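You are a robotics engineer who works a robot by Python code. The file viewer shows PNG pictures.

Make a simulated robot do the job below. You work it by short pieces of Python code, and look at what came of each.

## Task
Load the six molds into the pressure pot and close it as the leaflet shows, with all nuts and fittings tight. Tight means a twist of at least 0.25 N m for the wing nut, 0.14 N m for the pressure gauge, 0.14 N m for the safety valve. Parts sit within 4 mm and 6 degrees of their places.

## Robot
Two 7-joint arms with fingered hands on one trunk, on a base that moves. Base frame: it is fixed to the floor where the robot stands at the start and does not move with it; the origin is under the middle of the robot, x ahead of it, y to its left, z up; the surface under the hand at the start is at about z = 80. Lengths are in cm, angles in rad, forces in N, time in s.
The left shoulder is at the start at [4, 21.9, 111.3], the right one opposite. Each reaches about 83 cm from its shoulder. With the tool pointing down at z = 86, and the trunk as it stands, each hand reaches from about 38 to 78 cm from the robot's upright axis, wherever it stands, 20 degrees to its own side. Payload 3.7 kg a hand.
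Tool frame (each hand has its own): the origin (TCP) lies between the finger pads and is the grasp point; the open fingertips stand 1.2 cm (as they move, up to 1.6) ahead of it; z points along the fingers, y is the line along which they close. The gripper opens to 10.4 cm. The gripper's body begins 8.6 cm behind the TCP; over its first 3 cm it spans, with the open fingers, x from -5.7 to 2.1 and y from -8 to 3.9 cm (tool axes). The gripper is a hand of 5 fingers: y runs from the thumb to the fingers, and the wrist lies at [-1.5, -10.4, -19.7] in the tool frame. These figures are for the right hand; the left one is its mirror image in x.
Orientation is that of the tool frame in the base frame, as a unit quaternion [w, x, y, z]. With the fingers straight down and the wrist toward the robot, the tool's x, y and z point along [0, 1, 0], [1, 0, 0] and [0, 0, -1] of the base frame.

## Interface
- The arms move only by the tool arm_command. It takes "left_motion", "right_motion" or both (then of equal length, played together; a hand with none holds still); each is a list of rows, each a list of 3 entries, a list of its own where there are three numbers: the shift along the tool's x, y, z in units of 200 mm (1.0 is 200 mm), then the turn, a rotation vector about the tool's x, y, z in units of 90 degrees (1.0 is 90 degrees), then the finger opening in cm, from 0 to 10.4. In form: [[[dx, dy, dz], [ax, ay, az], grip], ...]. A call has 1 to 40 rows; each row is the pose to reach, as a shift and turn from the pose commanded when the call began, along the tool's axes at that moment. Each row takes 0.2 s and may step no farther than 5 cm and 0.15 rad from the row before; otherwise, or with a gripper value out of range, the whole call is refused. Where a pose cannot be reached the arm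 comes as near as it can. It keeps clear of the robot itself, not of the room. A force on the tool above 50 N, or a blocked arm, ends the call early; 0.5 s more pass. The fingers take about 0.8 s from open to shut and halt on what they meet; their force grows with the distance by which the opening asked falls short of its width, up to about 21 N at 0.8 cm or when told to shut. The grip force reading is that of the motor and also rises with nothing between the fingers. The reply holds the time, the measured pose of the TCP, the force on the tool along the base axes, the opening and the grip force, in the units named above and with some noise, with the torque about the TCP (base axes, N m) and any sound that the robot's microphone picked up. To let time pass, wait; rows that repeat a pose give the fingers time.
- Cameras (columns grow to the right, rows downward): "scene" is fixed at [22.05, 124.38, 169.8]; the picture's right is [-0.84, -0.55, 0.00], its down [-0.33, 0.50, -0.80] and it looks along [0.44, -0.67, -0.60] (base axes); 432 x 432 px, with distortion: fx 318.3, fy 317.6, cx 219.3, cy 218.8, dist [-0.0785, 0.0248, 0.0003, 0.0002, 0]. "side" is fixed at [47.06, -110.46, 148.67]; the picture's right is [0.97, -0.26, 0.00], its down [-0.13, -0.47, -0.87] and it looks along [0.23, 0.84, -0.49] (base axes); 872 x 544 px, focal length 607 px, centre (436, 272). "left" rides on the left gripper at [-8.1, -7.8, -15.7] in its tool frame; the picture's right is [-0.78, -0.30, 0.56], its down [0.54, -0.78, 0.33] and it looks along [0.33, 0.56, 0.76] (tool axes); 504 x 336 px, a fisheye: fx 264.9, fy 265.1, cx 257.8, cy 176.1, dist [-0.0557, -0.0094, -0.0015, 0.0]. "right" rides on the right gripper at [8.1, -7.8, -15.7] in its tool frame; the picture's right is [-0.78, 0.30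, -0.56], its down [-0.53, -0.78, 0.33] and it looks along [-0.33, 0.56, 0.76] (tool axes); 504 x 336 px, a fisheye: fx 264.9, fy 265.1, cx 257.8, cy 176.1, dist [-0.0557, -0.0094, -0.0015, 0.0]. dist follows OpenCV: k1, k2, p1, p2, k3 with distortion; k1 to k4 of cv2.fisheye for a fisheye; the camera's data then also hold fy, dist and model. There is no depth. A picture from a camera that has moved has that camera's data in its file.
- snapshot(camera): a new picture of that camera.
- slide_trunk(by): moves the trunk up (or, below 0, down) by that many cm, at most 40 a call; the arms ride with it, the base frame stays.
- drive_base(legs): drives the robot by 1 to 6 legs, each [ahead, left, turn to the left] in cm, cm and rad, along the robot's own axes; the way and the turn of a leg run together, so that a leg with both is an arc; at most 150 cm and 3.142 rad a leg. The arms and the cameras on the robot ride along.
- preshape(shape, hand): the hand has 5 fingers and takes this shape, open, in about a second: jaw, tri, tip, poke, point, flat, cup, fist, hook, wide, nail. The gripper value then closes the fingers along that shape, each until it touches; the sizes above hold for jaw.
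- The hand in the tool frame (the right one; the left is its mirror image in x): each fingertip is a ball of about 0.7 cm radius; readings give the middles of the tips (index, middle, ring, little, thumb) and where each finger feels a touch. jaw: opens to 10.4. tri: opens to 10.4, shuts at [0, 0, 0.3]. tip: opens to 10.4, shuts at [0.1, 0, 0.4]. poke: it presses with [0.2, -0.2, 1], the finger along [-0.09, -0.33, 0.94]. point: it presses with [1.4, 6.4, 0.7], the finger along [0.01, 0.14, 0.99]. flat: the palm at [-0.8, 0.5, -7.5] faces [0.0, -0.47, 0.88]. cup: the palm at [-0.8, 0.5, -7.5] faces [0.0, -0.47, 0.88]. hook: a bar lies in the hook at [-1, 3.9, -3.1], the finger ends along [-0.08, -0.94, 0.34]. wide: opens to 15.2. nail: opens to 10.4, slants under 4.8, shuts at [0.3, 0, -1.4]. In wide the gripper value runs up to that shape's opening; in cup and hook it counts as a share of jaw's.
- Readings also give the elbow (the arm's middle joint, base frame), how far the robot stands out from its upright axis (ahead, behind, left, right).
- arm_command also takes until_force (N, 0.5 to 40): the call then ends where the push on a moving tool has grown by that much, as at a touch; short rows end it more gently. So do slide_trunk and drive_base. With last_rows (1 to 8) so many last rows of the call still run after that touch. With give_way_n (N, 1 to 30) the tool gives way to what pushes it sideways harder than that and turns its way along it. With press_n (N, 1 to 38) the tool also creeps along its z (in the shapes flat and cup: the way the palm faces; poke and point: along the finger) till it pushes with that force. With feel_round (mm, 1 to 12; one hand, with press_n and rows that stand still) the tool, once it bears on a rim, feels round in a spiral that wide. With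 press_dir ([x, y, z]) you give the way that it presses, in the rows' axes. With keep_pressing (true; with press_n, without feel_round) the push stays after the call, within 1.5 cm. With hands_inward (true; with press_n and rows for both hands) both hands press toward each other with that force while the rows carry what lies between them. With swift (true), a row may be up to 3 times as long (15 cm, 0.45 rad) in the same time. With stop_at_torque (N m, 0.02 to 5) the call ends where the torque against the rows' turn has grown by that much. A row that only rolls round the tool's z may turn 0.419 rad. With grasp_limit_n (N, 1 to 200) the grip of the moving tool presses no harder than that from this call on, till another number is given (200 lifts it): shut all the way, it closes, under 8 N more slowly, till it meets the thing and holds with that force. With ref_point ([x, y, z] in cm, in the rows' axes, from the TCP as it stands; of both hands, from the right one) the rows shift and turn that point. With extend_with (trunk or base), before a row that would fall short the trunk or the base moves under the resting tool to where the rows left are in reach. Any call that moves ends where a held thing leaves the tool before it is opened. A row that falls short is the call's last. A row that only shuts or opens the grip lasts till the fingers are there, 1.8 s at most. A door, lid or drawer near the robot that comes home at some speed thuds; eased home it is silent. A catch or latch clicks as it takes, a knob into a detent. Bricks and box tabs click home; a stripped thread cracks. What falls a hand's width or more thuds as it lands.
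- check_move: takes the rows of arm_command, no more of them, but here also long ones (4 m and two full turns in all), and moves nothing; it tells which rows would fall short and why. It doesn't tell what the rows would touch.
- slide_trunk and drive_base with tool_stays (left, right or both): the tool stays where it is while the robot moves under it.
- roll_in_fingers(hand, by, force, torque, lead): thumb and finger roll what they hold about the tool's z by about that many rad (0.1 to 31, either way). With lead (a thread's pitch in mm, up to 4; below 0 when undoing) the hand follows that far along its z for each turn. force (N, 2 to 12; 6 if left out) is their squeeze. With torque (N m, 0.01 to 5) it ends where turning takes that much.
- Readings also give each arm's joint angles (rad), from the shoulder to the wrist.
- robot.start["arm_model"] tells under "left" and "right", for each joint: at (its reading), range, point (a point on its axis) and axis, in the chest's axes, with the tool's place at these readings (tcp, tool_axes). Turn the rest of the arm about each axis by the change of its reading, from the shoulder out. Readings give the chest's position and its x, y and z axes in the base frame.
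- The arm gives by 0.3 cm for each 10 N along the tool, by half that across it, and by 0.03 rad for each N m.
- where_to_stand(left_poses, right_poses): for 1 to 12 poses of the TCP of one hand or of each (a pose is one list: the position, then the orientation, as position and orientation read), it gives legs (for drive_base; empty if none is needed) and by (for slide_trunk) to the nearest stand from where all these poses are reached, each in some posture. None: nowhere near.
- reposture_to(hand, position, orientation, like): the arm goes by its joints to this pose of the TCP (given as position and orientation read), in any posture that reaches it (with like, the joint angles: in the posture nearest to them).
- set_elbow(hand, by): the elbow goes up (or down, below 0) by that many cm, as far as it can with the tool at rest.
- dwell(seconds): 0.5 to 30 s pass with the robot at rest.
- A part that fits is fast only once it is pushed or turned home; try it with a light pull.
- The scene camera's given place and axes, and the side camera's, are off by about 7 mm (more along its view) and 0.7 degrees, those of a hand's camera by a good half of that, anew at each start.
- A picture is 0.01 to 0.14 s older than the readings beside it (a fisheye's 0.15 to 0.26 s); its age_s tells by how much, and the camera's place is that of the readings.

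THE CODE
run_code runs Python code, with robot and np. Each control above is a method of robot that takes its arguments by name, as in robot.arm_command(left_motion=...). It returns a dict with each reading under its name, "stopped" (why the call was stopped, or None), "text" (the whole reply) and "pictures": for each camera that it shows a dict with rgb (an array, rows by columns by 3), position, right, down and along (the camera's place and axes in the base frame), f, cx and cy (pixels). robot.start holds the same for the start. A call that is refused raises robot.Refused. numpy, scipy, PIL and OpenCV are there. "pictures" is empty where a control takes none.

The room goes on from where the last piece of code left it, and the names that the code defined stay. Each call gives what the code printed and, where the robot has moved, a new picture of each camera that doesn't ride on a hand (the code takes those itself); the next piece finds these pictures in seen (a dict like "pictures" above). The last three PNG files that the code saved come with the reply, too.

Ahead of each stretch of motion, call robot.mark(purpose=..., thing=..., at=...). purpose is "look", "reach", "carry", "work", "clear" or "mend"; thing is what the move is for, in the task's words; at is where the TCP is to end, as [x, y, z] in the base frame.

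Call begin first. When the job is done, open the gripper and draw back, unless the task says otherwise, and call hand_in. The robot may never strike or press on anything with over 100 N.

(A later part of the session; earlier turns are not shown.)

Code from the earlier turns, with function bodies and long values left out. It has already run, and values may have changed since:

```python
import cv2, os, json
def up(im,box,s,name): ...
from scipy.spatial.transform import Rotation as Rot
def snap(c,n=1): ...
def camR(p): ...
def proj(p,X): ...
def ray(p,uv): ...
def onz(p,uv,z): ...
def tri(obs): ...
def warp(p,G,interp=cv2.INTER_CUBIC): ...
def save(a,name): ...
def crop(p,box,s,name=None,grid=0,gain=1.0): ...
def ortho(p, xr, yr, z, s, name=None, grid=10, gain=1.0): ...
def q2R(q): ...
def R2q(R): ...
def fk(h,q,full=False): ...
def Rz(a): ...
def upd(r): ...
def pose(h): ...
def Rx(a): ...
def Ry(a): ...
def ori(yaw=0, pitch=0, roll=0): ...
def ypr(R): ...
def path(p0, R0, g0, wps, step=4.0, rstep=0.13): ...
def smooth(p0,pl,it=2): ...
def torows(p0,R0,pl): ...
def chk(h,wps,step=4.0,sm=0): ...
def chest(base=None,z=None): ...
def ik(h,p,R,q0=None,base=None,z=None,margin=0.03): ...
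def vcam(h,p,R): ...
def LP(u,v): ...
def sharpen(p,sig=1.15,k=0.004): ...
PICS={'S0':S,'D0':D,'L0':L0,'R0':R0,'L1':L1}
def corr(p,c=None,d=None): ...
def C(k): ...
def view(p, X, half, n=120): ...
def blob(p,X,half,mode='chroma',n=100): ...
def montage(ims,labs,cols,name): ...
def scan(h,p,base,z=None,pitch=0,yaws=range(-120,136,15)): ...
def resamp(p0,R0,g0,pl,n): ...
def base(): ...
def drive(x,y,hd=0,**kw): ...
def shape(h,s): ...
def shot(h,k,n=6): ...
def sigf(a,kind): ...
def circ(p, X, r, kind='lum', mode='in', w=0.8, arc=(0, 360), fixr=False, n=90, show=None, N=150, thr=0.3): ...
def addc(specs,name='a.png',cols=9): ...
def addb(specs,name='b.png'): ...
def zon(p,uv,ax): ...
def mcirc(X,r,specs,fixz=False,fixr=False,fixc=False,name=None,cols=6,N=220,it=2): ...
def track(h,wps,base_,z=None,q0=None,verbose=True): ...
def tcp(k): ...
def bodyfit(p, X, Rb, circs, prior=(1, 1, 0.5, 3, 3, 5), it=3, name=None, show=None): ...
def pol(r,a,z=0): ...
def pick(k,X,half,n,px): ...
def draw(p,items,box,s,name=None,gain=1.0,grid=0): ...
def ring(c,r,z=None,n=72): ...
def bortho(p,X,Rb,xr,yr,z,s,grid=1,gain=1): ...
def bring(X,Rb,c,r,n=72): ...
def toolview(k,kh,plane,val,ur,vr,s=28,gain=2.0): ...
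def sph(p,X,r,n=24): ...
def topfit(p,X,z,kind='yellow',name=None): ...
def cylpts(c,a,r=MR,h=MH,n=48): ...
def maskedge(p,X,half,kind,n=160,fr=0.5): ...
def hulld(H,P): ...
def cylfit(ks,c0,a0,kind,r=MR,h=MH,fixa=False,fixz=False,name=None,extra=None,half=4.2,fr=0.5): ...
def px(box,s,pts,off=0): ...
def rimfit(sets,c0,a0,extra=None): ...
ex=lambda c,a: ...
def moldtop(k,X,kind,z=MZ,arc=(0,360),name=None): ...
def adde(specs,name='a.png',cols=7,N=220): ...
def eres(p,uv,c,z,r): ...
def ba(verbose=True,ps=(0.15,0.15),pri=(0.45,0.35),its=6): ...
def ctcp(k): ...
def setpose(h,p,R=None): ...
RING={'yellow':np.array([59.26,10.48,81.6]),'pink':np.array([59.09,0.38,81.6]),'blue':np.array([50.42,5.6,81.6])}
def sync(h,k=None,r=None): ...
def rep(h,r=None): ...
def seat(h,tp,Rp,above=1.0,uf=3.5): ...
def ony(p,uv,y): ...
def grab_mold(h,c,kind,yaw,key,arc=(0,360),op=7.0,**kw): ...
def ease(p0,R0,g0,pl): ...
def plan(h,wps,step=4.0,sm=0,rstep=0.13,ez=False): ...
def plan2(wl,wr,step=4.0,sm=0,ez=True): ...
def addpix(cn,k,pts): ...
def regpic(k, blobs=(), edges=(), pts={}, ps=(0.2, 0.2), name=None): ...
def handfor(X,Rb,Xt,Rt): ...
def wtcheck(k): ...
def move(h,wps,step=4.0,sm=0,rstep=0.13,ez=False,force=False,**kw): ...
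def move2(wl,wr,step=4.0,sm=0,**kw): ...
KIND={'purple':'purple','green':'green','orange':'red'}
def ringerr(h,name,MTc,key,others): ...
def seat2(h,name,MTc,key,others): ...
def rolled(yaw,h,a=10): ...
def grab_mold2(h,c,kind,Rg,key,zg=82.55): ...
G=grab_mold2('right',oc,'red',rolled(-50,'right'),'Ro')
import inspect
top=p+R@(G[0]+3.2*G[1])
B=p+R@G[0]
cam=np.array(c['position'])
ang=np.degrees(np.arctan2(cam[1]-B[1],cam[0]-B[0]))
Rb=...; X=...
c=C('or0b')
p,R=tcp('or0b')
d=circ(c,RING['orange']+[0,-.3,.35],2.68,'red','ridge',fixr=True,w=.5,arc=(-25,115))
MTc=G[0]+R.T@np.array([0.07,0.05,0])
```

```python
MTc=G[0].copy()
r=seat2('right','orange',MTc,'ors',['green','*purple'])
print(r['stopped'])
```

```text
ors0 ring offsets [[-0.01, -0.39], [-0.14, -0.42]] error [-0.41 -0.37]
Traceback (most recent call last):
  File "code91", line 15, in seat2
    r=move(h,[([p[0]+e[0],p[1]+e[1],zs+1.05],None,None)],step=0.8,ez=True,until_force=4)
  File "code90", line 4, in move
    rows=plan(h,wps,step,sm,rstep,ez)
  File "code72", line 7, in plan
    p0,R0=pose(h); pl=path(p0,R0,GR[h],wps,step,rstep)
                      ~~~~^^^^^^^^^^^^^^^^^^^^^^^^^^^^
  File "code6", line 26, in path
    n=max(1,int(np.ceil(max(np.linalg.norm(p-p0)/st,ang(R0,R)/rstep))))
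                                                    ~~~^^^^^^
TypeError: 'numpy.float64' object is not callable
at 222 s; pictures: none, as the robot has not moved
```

```python
import linecache,re
src={}
for i in range(1,110):
    L=linecache.getlines('code%d'%i)
    if L: src[i]=''.join(L)
print(len(src))
defs=sorted(set(re.findall(r'^def (\w+)',"\n".join(src.values()),re.M)))
print(defs)
print([n for n in defs if not callable(globals().get(n))])
print([l for s in src.values() for l in s.splitlines() if l.startswith('def ang')])
```

```text
105
['C', 'LP', 'R2q', 'Rx', 'Ry', 'Rz', 'addb', 'addc', 'adde', 'addpix', 'ang', 'ba', 'base', 'blob', 'bodyfit', 'bortho', 'bring', 'camR', 'chest', 'chk', 'circ', 'corr', 'crop', 'ctcp', 'cylfit', 'cylpts', 'draw', 'drive', 'ease', 'eres', 'fk', 'grab_mold', 'grab_mold2', 'handfor', 'hulld', 'ik', 'maskedge', 'mcirc', 'moldtop', 'montage', 'move', 'move2', 'ony', 'onz', 'ori', 'ortho', 'path', 'pick', 'plan', 'plan2', 'pol', 'pose', 'proj', 'px', 'q2R', 'ray', 'regpic', 'rep', 'resamp', 'rimfit', 'ring', 'ringerr', 'rolled', 'save', 'scan', 'seat', 'seat2', 'setpose', 'shape', 'sharpen', 'shot', 'sigf', 'smooth', 'snap', 'sph', 'sync', 'tcp', 'toolview', 'topfit', 'torows', 'track', 'tri', 'up', 'upd', 'vcam', 'view', 'warp', 'wtcheck', 'ypr', 'zon']
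['ang']
['def ang(A,B): return np.linalg.norm(Rot.from_matrix(A.T@B).as_rotvec())']
at 222 s; pictures: none, as the robot has not moved
```

```python
def ang(A,B): return np.linalg.norm(Rot.from_matrix(A.T@B).as_rotvec())
r=seat2('right','orange',MTc,'ors',['green','*purple'])
print(r['stopped'])
```

```text
ors0 ring offsets [[-0.01, -0.39], [-0.14, -0.42]] error [-0.41 -0.37]
right p [50.19, 5.46, 90.44] ypr [-81.8, 0.1, -10.1] F [0.2, -0.9, -0.3] T [0.01, -0.01, -0.01] w 4.35 gf 8.6 q [1.97, -0.03, -1.92, 1.93, -1.09, 1.74, 0.0]
      {'right_touch': [[0.72, 2.36, 0.42], [-0.7, 2.25, 0.33], None, None, [0.02, -2.49, 0.31]]}
ors1 ring offsets [[0.02, -0.38], [-0.1, -0.4]] error [0.12 0.14]
right p [50.28, 5.64, 89.78] ypr [-81.8, 0.1, -10.1] F [1.4, 0.7, 1.1] T [-0.03, 0.0, 0.03] w 4.36 gf 8.7 q [1.94, -0.03, -1.93, 1.92, -1.12, 1.75, 0.02]
     stopped in row 6 (right hand): the force on the tool changed by as much as was asked; the commanded pose now lies on the row's line, as far along as the tool go {'right_touch': [[0.84, 2.29, 0.35], [-0.64, 2.24, 0.32], None, None, [0.02, -2.43, 0.3]]}
ors2 ring offsets [[-0.01, -0.31]] error [0.1  0.07]
height over seat 0.41
stopped in row 6 (right hand): the force on the tool changed by as much as was asked; the commanded pose now lies on the row's line, as far along as the tool got
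at 225 s; pictures: scene, side, a.png
```

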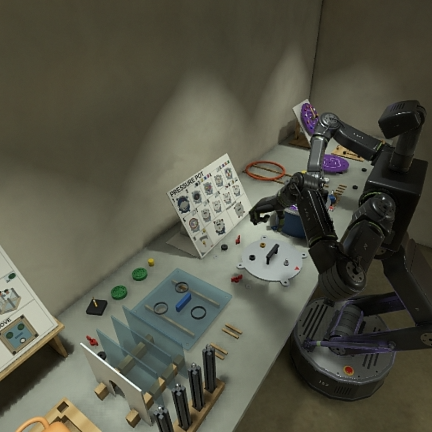

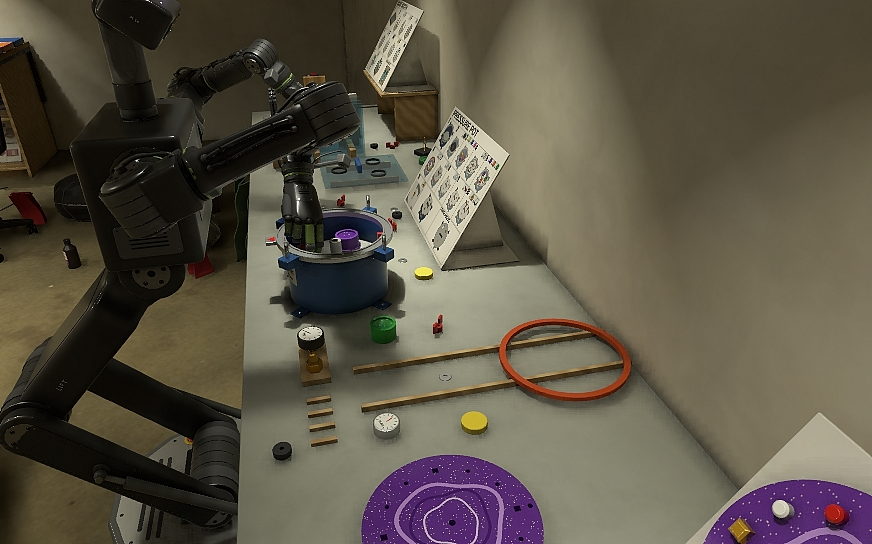

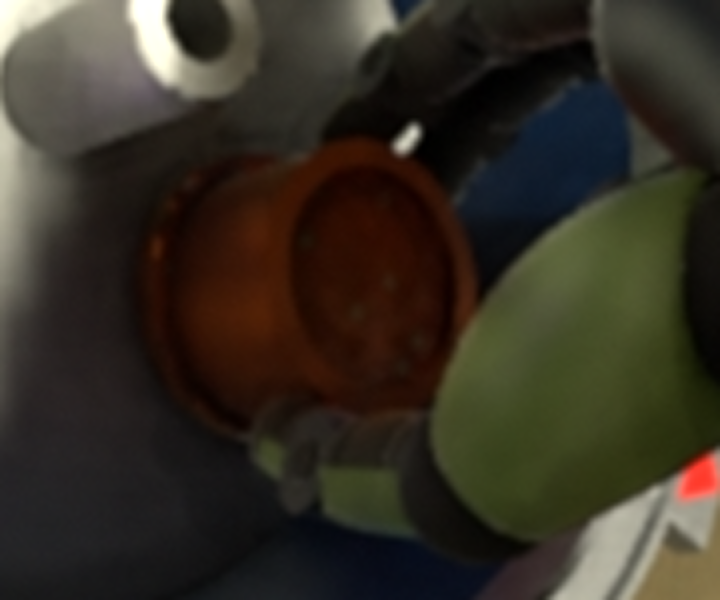

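```python
p,R=pose('right'); zs=RING['orange'][2]+MTc[2]
r=move('right',[([p[0]+0.17,p[1]+0.11,p[2]-0.02],None,None),([p[0]+0.17,p[1]+0.11,zs-0.5],None,None)],step=0.2,until_force=4)
e=ringerr('right','orange',MTc,'ors3',['green','*purple']); print('height over seat',round(pose('right')[0][2]-zs,2))
c=C('ors3'); p,R=tcp('ors3')
X,Rb=bodyfit(c,p+R@MTc,np.eye(3),[([0,0,3.2],2.0,'lum','out',dict(w=.35)),([0,0,3.2],2.47,'red','in',dict(w=.4,arc=(145,305)))],prior=(1,1,0.15,3,3,1))
crop(PICS['ors3'],(170,150,350,300),5,'a.png',gain=2)
```

```text
right p [50.33, 5.85, 89.5] ypr [-81.8, 0.1, -10.0] F [-0.7, -0.6, 3.0] T [-0.03, -0.01, -0.02] w 4.26 gf 6.6 q [1.92, -0.02, -1.91, 1.92, -1.13, 1.77, 0.02]
     stopped in row 6 (right hand): the force on the tool changed by as much as was asked; the commanded pose now lies on the row's line, as far along as the tool go {'right_touch': [[0.76, 2.27, 0.4], [-0.66, 2.29, 0.27], None, None, [0.1, -2.47, 0.29]]}
ors3 ring offsets [[-0.07, -0.21], [-0.23, -0.17]] error [-0.05 -0.04]
height over seat 0.12
body [50.37  5.85 86.89] zyx [ 0.  -1.4 -0.7] [(76, -0.0, 0.02), (37, 0.0, 0.03)]
at 227 s; pictures: scene, side, a.png
```

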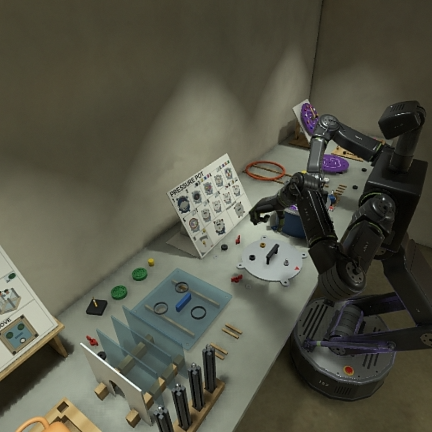

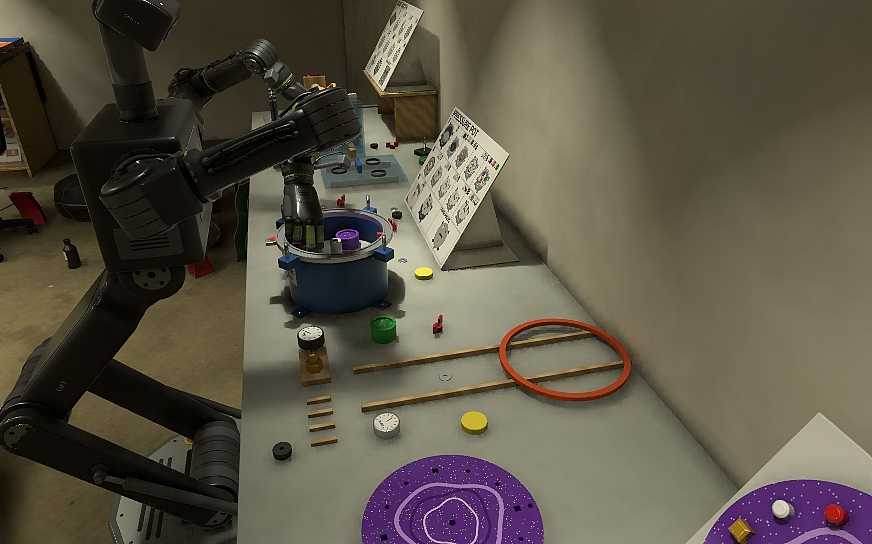

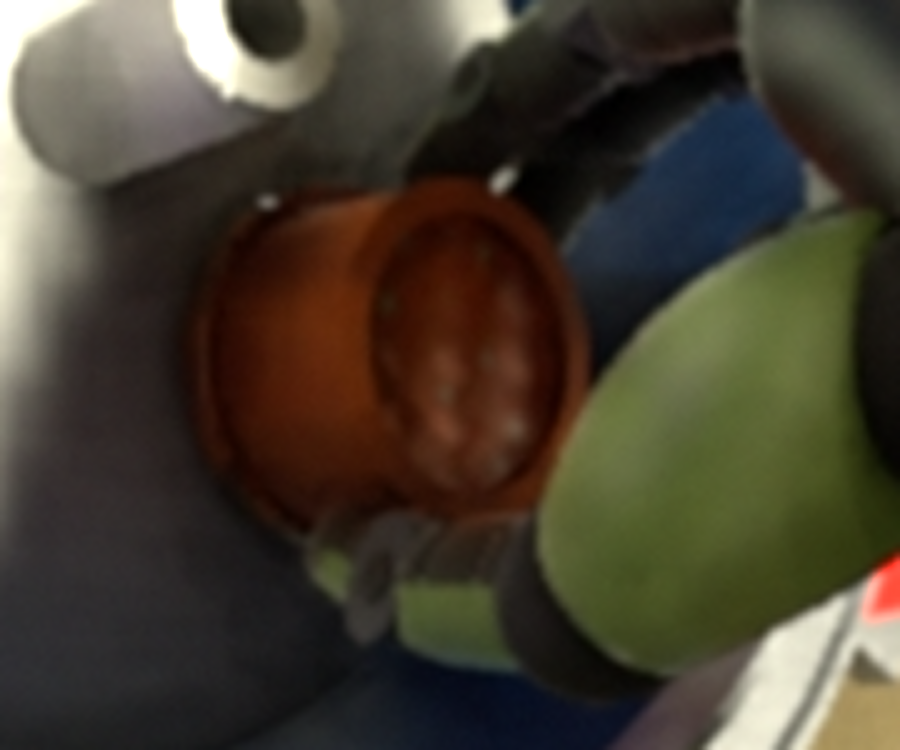

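```python
p,R=pose('right')
robot.mark(purpose='clear',thing='orange mold',at=[float(p[0]+0.6),float(p[1]),98.5])
r=move('right',[(None,None,5.7),([p[0]+0.1,p[1],p[2]+2.5],None,5.7),([p[0]+0.8,p[1]-0.3,98.5],None,7.0)],step=2.5,ez=True)
shot('right','orv',4); c=C('orv')
for n,k in [('orange','red'),('purple','purple')]:
    X0=RING[n]; cam_=np.array(c['position']); a_=np.degrees(np.arctan2(cam_[1]-X0[1],cam_[0]-X0[0]))
    d=circ(c,X0+[0,0,3.2],2.0,'lum','out',fixr=True,w=.5); print(n,np.round(d['X']-X0,2),d['n'])
d=circ(c,RING['green']+[0,0,.35],2.68,'green','ridge',fixr=True,w=.6); print('green',np.round(d['X']-RING['green'],2),d['n'])
off=np.r_[(d['X']-RING['green'])[:2],0]
draw(c,[(ring(RING[n]+off+[0,0,z],r_),(0,255,255)) for n in ('orange','purple') for z,r_ in ((3.2,2.0),(.35,2.68))],np.array((140,130,320,300)),5,'a.png',gain=1.3)
shot('side','orvs',6); cs=C('orvs')
draw(cs,[(ring(RING[n]+[0,0,3.2],2.5,n=36),(0,255,255)) for n in ('orange','purple')],np.array((285,205,385,275)),10,'b.png',gain=1.3)
```

```text
right p [51.38, 5.75, 98.57] ypr [-81.8, 0.1, -10.1] F [0.0, -0.3, 0.0] T [0.0, 0.0, -0.02] w 6.91 gf 0.0 q [2.18, 0.01, -1.86, 1.87, -0.93, 1.83, -0.14]
orange [-0.01 -0.14  3.2 ] 83
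purple [-0.15 -0.2   3.2 ] 50
green [ 0.03 -0.15  0.35] 90
at 230 s; pictures: scene, side, a.png, b.png
```

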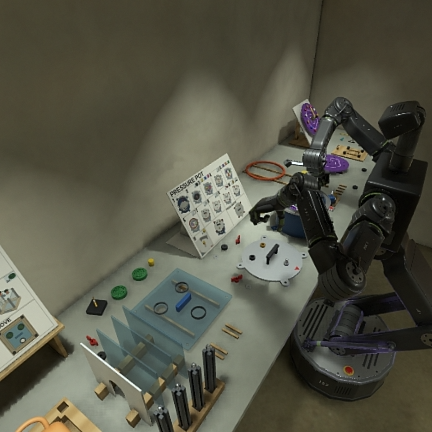

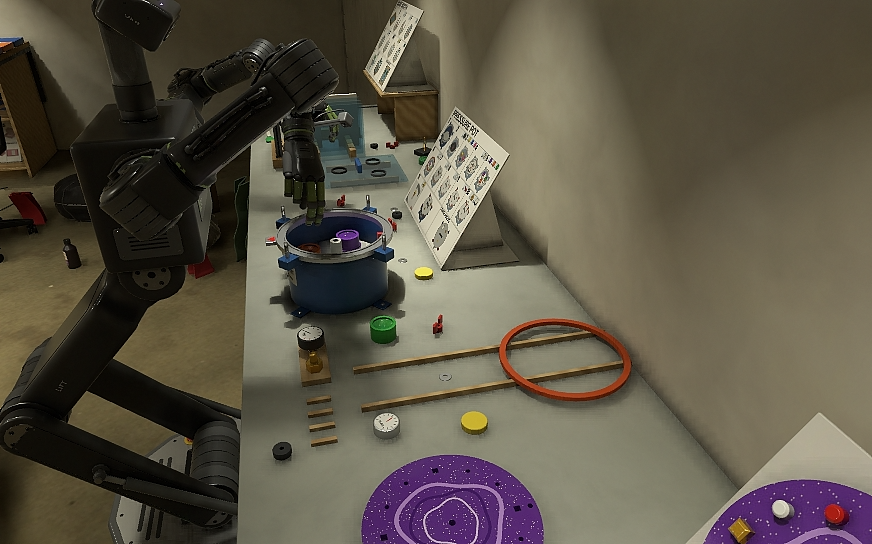

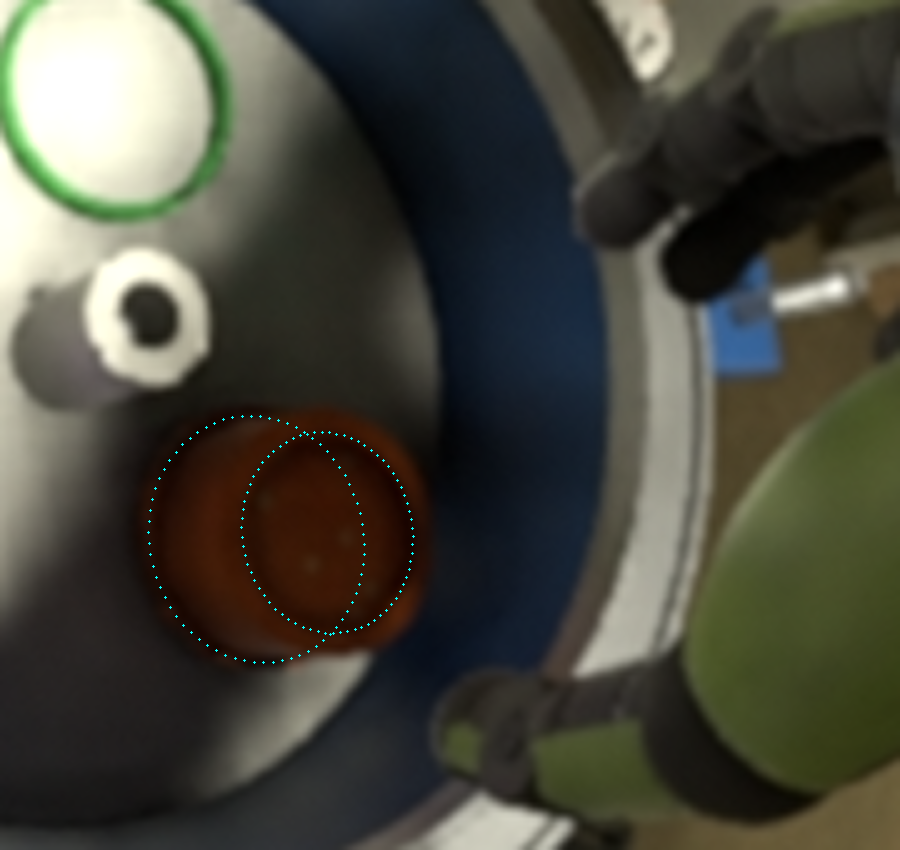

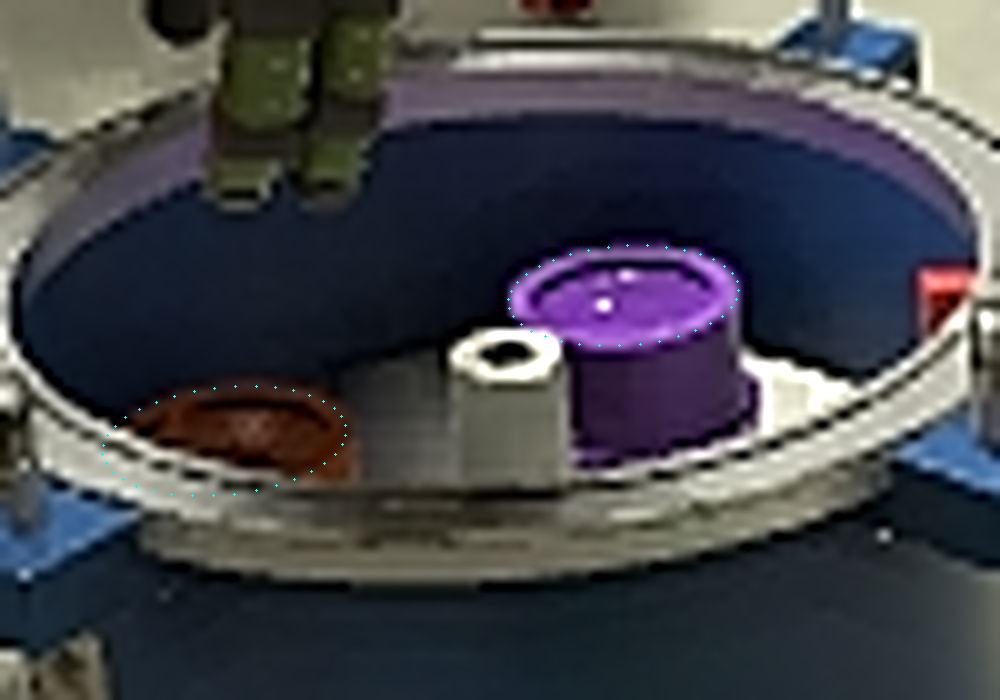

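```python
gm=np.array([62.16,-15.02,82.55]); b_=base()
p,R=pose('right')
for y1,y2 in [(25,38),(20,30)]:
    print(y1,y2)
    track('right',[(p,R),([55,-3,102],rolled(-45,'right')),([60,-14,101],rolled(5,'right')),([62,-15.5,92],rolled(y1,'right')),(gm,rolled(y1,'right')),([62,-15,100],rolled(y1,'right')),([59,0,101],rolled(y2,'right')),([59,0.5,89.4],rolled(y2,'right'))],b_)
print(robot.start['arm_model']['right'] if False else [ (j['range']) for j in robot.start['arm_model']['right']['joints']] if 'joints' in robot.start['arm_model']['right'] else robot.start['arm_model']['right'].keys())
```

```text
25 38
   r [51.4, 5.7, 98.6] [-82.0, 0.0, -10.0] err 0.0 [2.17, 0.01, -1.87, 1.85, -0.93, 1.84, -0.15] el [52.0, -11.0, 129.0]
   r [55, -3, 102] [-45.0, -0.0, -10.0] err 0.0 [2.25, 0.38, -1.82, 2.18, -1.33, 1.85, -0.77] el [49.0, -22.0, 130.0]
   r [60, -14, 101] [5.0, -0.0, -10.0] err 0.0 [2.25, 1.11, -1.9, 2.4, -1.82, 1.44, -2.0] el [38.0, -40.0, 120.0]
   r [62.0, -15.5, 92.0] [25.0, 0.0, -10.0] err 0.0 [2.04, 1.28, -2.06, 2.36, -2.07, 1.04, -2.4] el [35.0, -42.0, 115.0]
   r [62.2, -15.0, 82.6] [25.0, 0.0, -10.0] err 0.0 [1.76, 1.21, -2.15, 2.31, -2.47, 0.9, -2.18] el [38.0, -42.0, 112.0]
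   r [62, -15, 100] [25.0, 0.0, -10.0] err 0.0 [2.18, 1.25, -1.9, 2.32, -1.78, 1.19, -2.5] el [35.0, -42.0, 117.0]
   r [59, 0, 101] [38.0, -0.0, -10.0] err 0.0 [2.16, 0.79, -1.8, 2.35, -1.76, 1.15, -2.2] el [45.0, -34.0, 124.0]
   r [59.0, 0.5, 89.4] [38.0, -0.0, -10.0] err 0.0 [1.85, 0.74, -1.96, 2.41, -2.26, 1.12, -1.98] el [49.0, -33.0, 117.0]
20 30
   r [51.4, 5.7, 98.6] [-82.0, 0.0, -10.0] err 0.0 [2.17, 0.01, -1.87, 1.85, -0.93, 1.84, -0.15] el [52.0, -11.0, 129.0]
   r [55, -3, 102] [-45.0, -0.0, -10.0] err 0.0 [2.25, 0.38, -1.82, 2.18, -1.33, 1.85, -0.77] el [49.0, -22.0, 130.0]
   r [60, -14, 101] [5.0, -0.0, -10.0] err 0.0 [2.25, 1.11, -1.9, 2.4, -1.82, 1.44, -2.0] el [38.0, -40.0, 120.0]
   r [62.0, -15.5, 92.0] [20.0, -0.0, -10.0] err 0.0 [2.04, 1.25, -2.06, 2.37, -2.11, 1.1, -2.27] el [36.0, -42.0, 115.0]
   r [62.2, -15.0, 82.6] [20.0, -0.0, -10.0] err 0.0 [1.76, 1.18, -2.15, 2.32, -2.5, 0.98, -2.06] el [39.0, -41.0, 113.0]
   r [62, -15, 100] [20.0, -0.0, -10.0] err 0.0 [2.19, 1.22, -1.91, 2.33, -1.81, 1.24, -2.38] el [36.0, -42.0, 118.0]
   r [59, 0, 101] [30.0, 0.0, -10.0] err 0.0 [2.16, 0.74, -1.79, 2.36, -1.79, 1.24, -2.02] el [46.0, -32.0, 125.0]
   r [59.0, 0.5, 89.4] [30.0, 0.0, -10.0] err 0.0 [1.87, 0.68, -1.97, 2.41, -2.27, 1.22, -1.8] el [50.0, -31.0, 118.0]
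dict_keys(['at', 'range', 'point', 'axis', 'slides', 'tcp', 'tool_axes'])
at 230 s; pictures: none, as the robot has not moved
```

```python
Rg=rolled(25,'right')
robot.mark(purpose='reach',thing='green mold',at=[62.16,-15.02,82.55])
r=move('right',[([55,-2,102.5],rolled(-48,'right'),7),([60,-13,102],rolled(0,'right'),7),([61.8,-15.8,95],rolled(22,'right'),7),([62.1,-15.1,87.5],Rg,7)],step=4,sm=2,ez=True)
shot('right','gr0',4)
d,d2=moldtop('gr0',[62.16,-15.02],'green')
save(cv2.resize(PICS['gr0']['rgb'],None,fx=2,fy=2,interpolation=cv2.INTER_CUBIC),'a.png')
```

```text
right p [62.15, -15.49, 87.3] ypr [24.8, -0.1, -9.7] F [0.1, 1.1, 0.0] T [-0.01, -0.01, 0.0] w 6.91 gf 0.0 q [1.88, 1.25, -2.07, 2.35, -2.25, 0.98, -2.31]
gr0 outer [ 62.04 -14.91  83.1 ] 2.46 90 inner [ 62.05 -14.92  83.1 ] 1.97 89
at 234 s; pictures: scene, side, a.png
```

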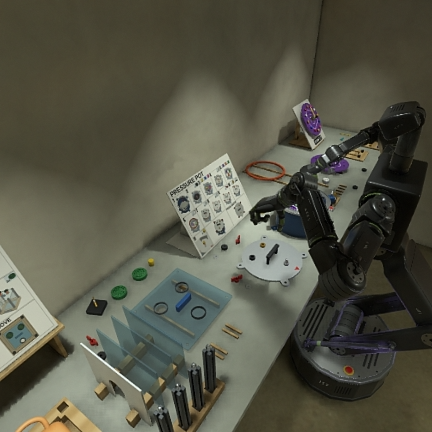

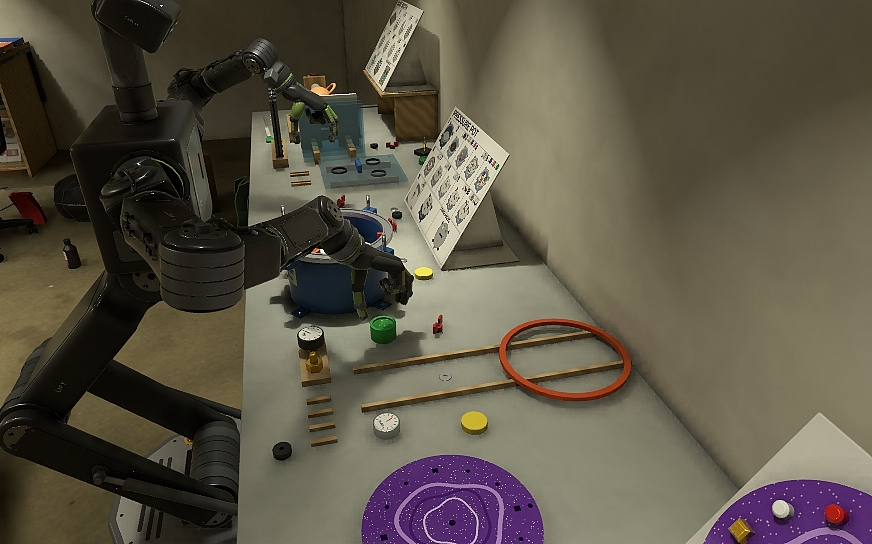

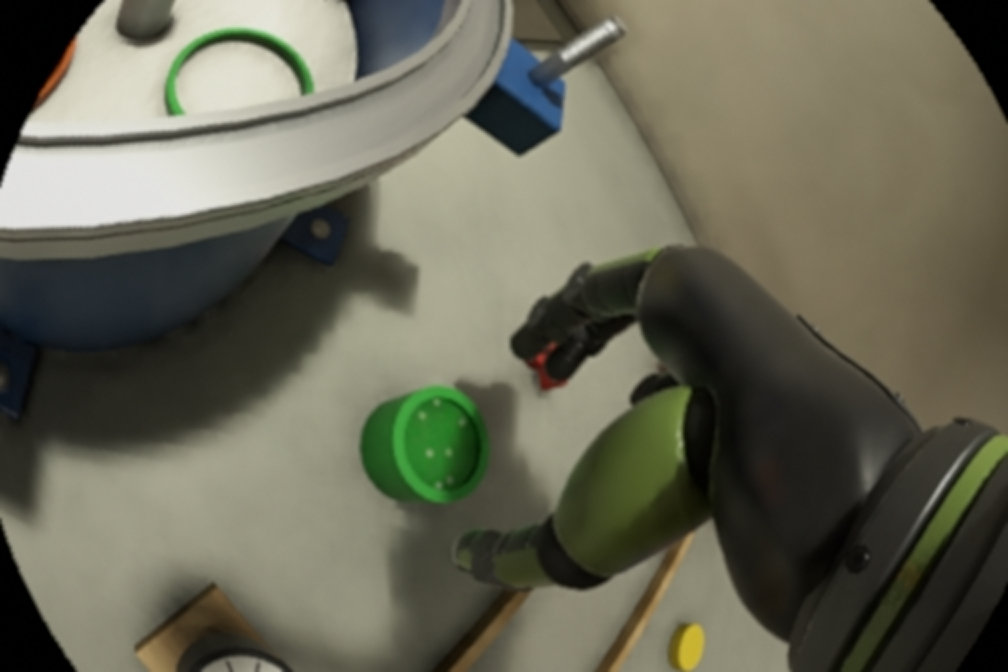

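```python
G=grab_mold2('right',d2['X'],'green',Rg,'gr1'); print(G)
crop(PICS['gr1b'],(170,150,350,300),4,'a.png',gain=1.2)
```

```text
right p [61.87, -14.8, 82.58] ypr [25.2, 0.3, -10.2] F [0.3, 0.5, -0.6] T [-0.01, -0.01, -0.03] w 6.91 gf 0.1 q [1.74, 1.21, -2.13, 2.34, -2.48, 0.92, -2.17]
gr1a outer [ 62.1  -14.85  83.1 ] 2.44 71 inner [ 62.15 -14.91  83.1 ] 1.97 67
err [ 0.13 -0.16  0.  ]
right p [61.82, -14.91, 82.58] ypr [25.2, 0.3, -10.1] F [0.0, 0.3, -0.1] T [0.01, -0.01, 0.02] w 4.23 gf 10.5 q [1.74, 1.21, -2.13, 2.33, -2.48, 0.92, -2.18]
      {'right_touch': [[0.7, 2.35, 0.39], [-0.73, 2.46, 0.25], None, None, [0.03, -2.48, 0.4]]}
gr1b outer [ 62.1  -15.02  83.1 ] 2.43 75 inner [ 62.09 -15.13  83.1 ] 1.97 64
(array([0.15927305, 0.07384685, 2.70356327]), array([-0.1762613 ,  0.00452033, -0.98433303]))
at 237 s; pictures: scene, side, a.png
```

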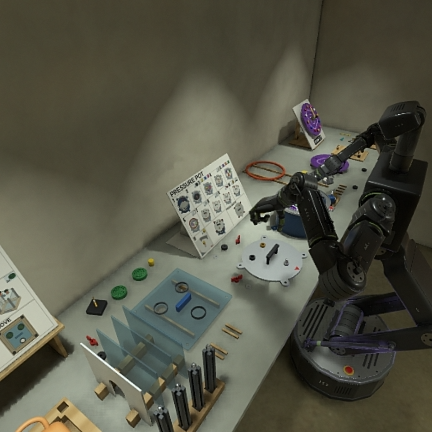

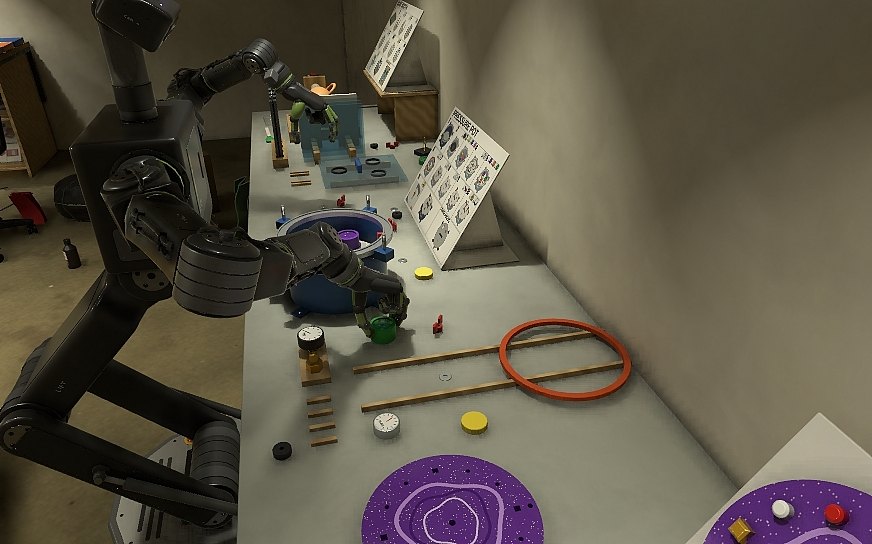

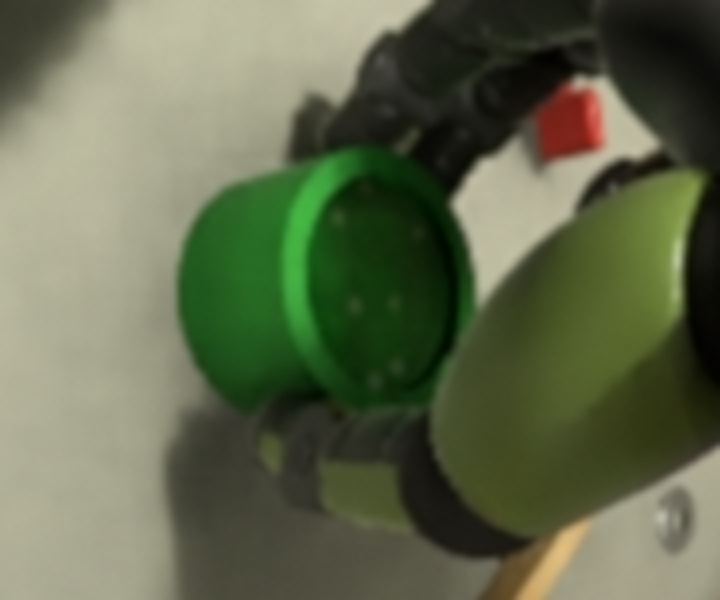

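```python
Rp=rolled(35,'right'); MTc=G[0].copy()
tp=RING['green']-Rp@MTc
p,R=pose('right')
robot.mark(purpose='carry',thing='green mold',at=[float(x) for x in tp])
r=move('right',[([p[0],p[1]-0.2,87],None,None),([61.5,-15,96],rolled(27,'right'),None),([60.5,-12,102],rolled(30,'right'),None),([tp[0],tp[1]-2,102.5],Rp,None),([tp[0]-0.3,tp[1]+0.3,98.5],Rp,None),([tp[0]-0.1,tp[1]+0.2,tp[2]+3.0],Rp,None)],step=4,sm=2,ez=True)
shot('right','gr2',4); c=C('gr2'); p,R=tcp('gr2'); B=p+R@MTc
d,d2=moldtop('gr2',B,'green',z=B[2]+3.2); print(B)
cam_=np.array(c['position']); a_=np.degrees(np.arctan2(cam_[1]-B[1],cam_[0]-B[0]))
X,Rb=bodyfit(c,B,np.eye(3),[([0,0,3.2],2.0,'lum','out',dict(w=.35)),([0,0,3.2],2.47,'green','in',dict(w=.4,arc=(a_+100,a_+260))),([0,0,0],2.47,'green','in',dict(w=.4,arc=(a_-60,a_+60)))],prior=(1,1,0.1,3,3,1))
e=ringerr('right','green',MTc,'gr2b',['*orange','*purple'])
d=circ(c,RING['green']+[0,0,.35],2.68,'green','ridge',fixr=True,w=.5,arc=(a_-70,a_+70)); print('green ring',d['X']-RING['green'],d['n'],d['e'])
draw(c,[(ring(d['X'],2.68),(0,255,255)),(ring(B,2.5),(255,255,0)),(ring(B+[0,0,3.2],2.5),(255,255,0))],np.array((140,130,320,300)),6,'b.png',gain=1.3)
```

```text
right p [58.66, 0.75, 92.75] ypr [34.9, -0.2, -10.1] F [-0.7, -0.6, -1.5] T [0.02, -0.05, 0.02] w 4.32 gf 7.8 q [1.99, 0.7, -1.94, 2.43, -2.12, 1.15, -1.92]
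      {'right_touch': [[0.77, 2.27, 0.37], [-0.84, 2.33, 0.32], None, None, [-0.1, -2.46, 0.32]]}
gr2 outer [58.9   0.6  93.22] 2.39 50 inner [58.75  0.34 93.22] 2.02 38
[58.89543014  0.51854103 90.0154742 ]
body [59.15  0.48 89.86] zyx [-0.3 -7.6  4.9] [(55, 0.02, 0.05), (31, -0.05, 0.13), (30, -0.0, 0.02)]
gr2b ring offsets [[0.15, -0.27], [0.06, -0.25]] error [ 0.18 -0.29]
green ring [ 0.27298551 -0.19387428  0.35      ] 23 0.007812957231184914
at 242 s; pictures: scene, side, b.png
```

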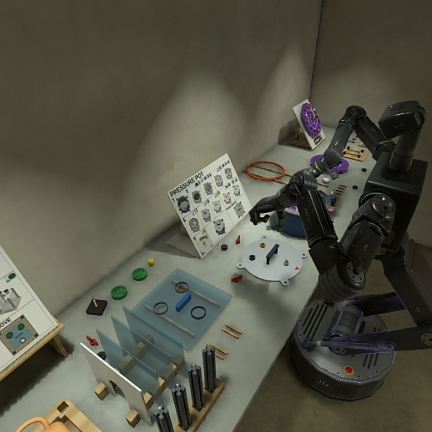

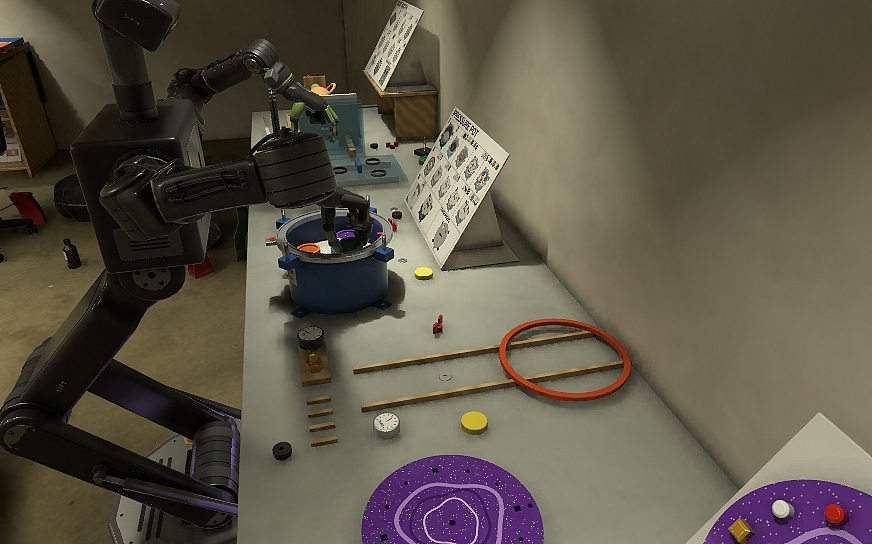

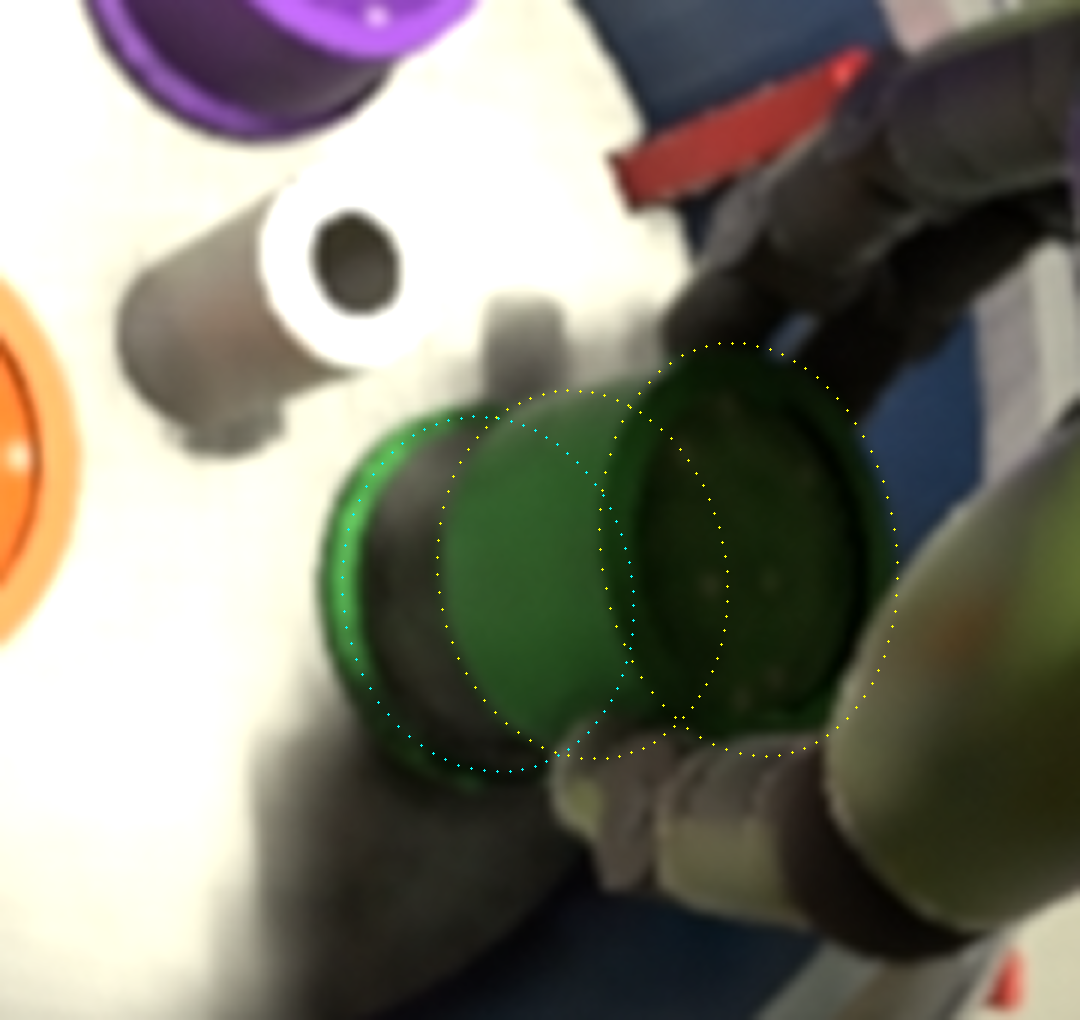

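```python
MTc=G[0]+R.T@np.array([0.05,-0.06,0])
r=seat2('right','green',MTc,'grs',['*orange','*purple'])
c=C('grs2'); p,R=tcp('grs2'); B=p+R@MTc
draw(c,[(ring(B,2.5),(255,255,0)),(ring(B+[0,0,3.2],2.5),(255,255,0))],np.array((170,150,320,290)),6,'a.png',gain=2.2)
```

```text
grs0 ring offsets [[0.15, -0.27], [0.06, -0.25]] error [ 0.13 -0.23]
right p [58.76, 0.62, 90.49] ypr [34.9, -0.2, -10.1] F [0.8, 0.2, -1.2] T [-0.02, 0.01, -0.03] w 4.31 gf 8.0 q [1.93, 0.7, -1.97, 2.43, -2.21, 1.15, -1.89]
      {'right_touch': [[0.81, 2.18, 0.33], [-0.67, 2.45, 0.27], None, None, [-0.25, -2.54, 0.29]]}
grs1 ring offsets [[0.11, -0.12], [0.01, -0.1]] error [ 0.   -0.04]
right p [58.9, 0.62, 89.58] ypr [34.9, -0.1, -10.2] F [-0.3, 0.7, 0.4] T [-0.02, 0.02, 0.01] w 4.35 gf 7.2 q [1.9, 0.69, -1.98, 2.42, -2.25, 1.15, -1.88]
     stopped in row 7 (right hand): the force on the tool changed by as much as was asked; the commanded pose now lies on the row's line, as far along as the tool go {'right_touch': [[0.6, 2.26, 0.4], [-0.64, 2.41, 0.3], None, None, [0.05, -2.53, 0.31]]}
grs2 ring offsets [[0.13, -0.14], [-0.0, -0.21]] error [-0.19 -0.03]
height over seat -0.04
at 245 s; pictures: scene, side, a.png
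```

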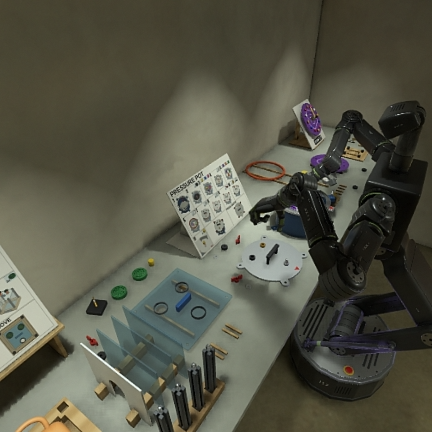

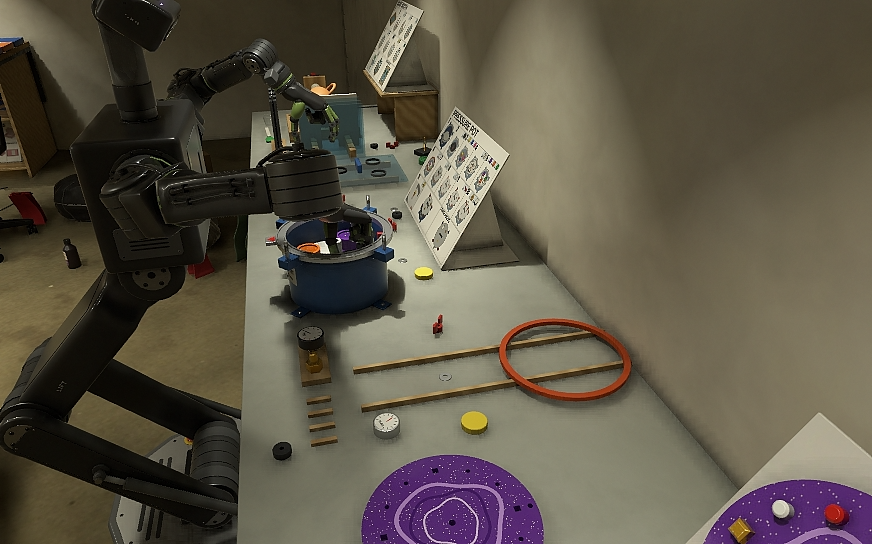

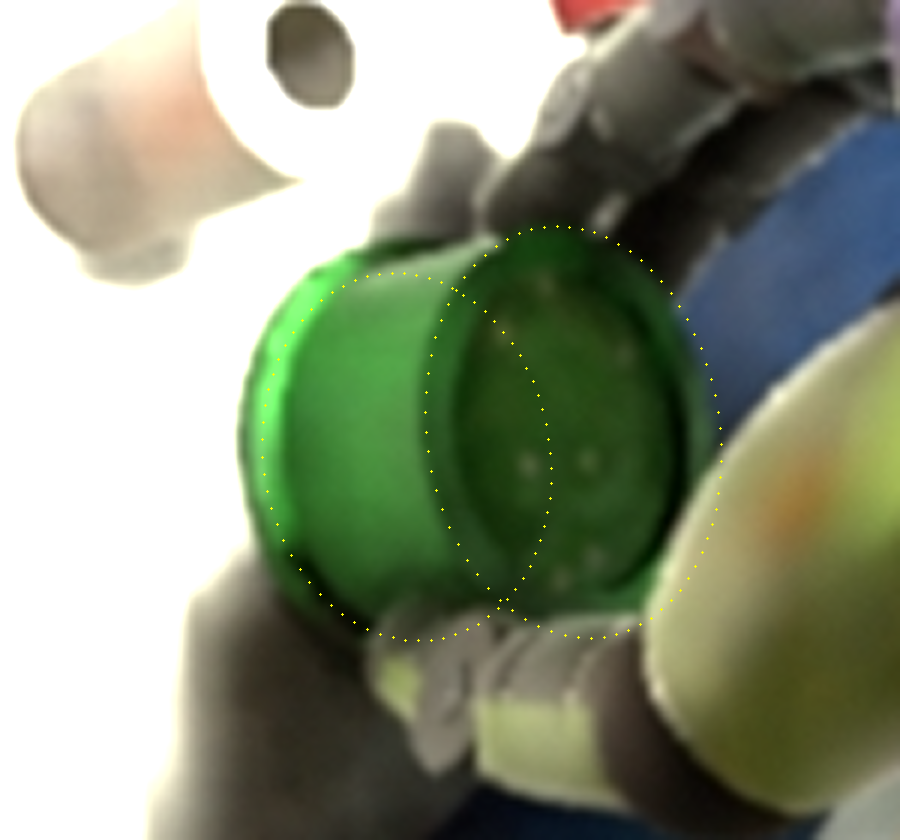

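```python
p,R=pose('right')
robot.mark(purpose='clear',thing='green mold',at=[float(p[0]),float(p[1]),99.5])
r=move('right',[(None,None,5.7),([p[0],p[1],p[2]+2.5],None,5.7),([p[0]-0.2,p[1]+0.2,99.5],None,7.0)],step=2.5,ez=True)
shot('right','grv',4); c=C('grv'); offs={}
for n in ['orange','purple','green']:
    d=circ(c,RING[n]+[0,0,3.2],2.0,'lum','out',fixr=True,w=.5); print(n,np.round(d['X']-RING[n],2),d['n']); offs[n]=d['X']-RING[n]-[0,0,3.2]
off=(offs['orange']+offs['purple'])/2
draw(c,[(ring(RING[n]+off+[0,0,z],r_),(0,255,255)) for n in RING if n in offs for z,r_ in ((3.2,2.5),(.35,2.68))],np.array((70,90,300,290)),4,'a.png',gain=1.1)
shot('side','grvs',6); cs=C('grvs')
draw(cs,[(ring(RING[n]+[0,0,3.2],2.5,n=36),(0,255,255)) for n in offs],np.array((285,205,385,275)),10,'b.png',gain=1.3)
```

```text
right p [58.67, 0.81, 99.41] ypr [34.9, -0.2, -10.2] F [-0.1, 0.1, 1.2] T [0.01, 0.01, -0.02] w 6.78 gf 0.1 q [2.14, 0.72, -1.82, 2.38, -1.83, 1.18, -2.05]
orange [0.25 0.29 3.2 ] 29
purple [ 0.09 -0.23  3.2 ] 82
green [ 0.12 -0.2   3.2 ] 46
at 248 s; pictures: scene, side, a.png, b.png
```

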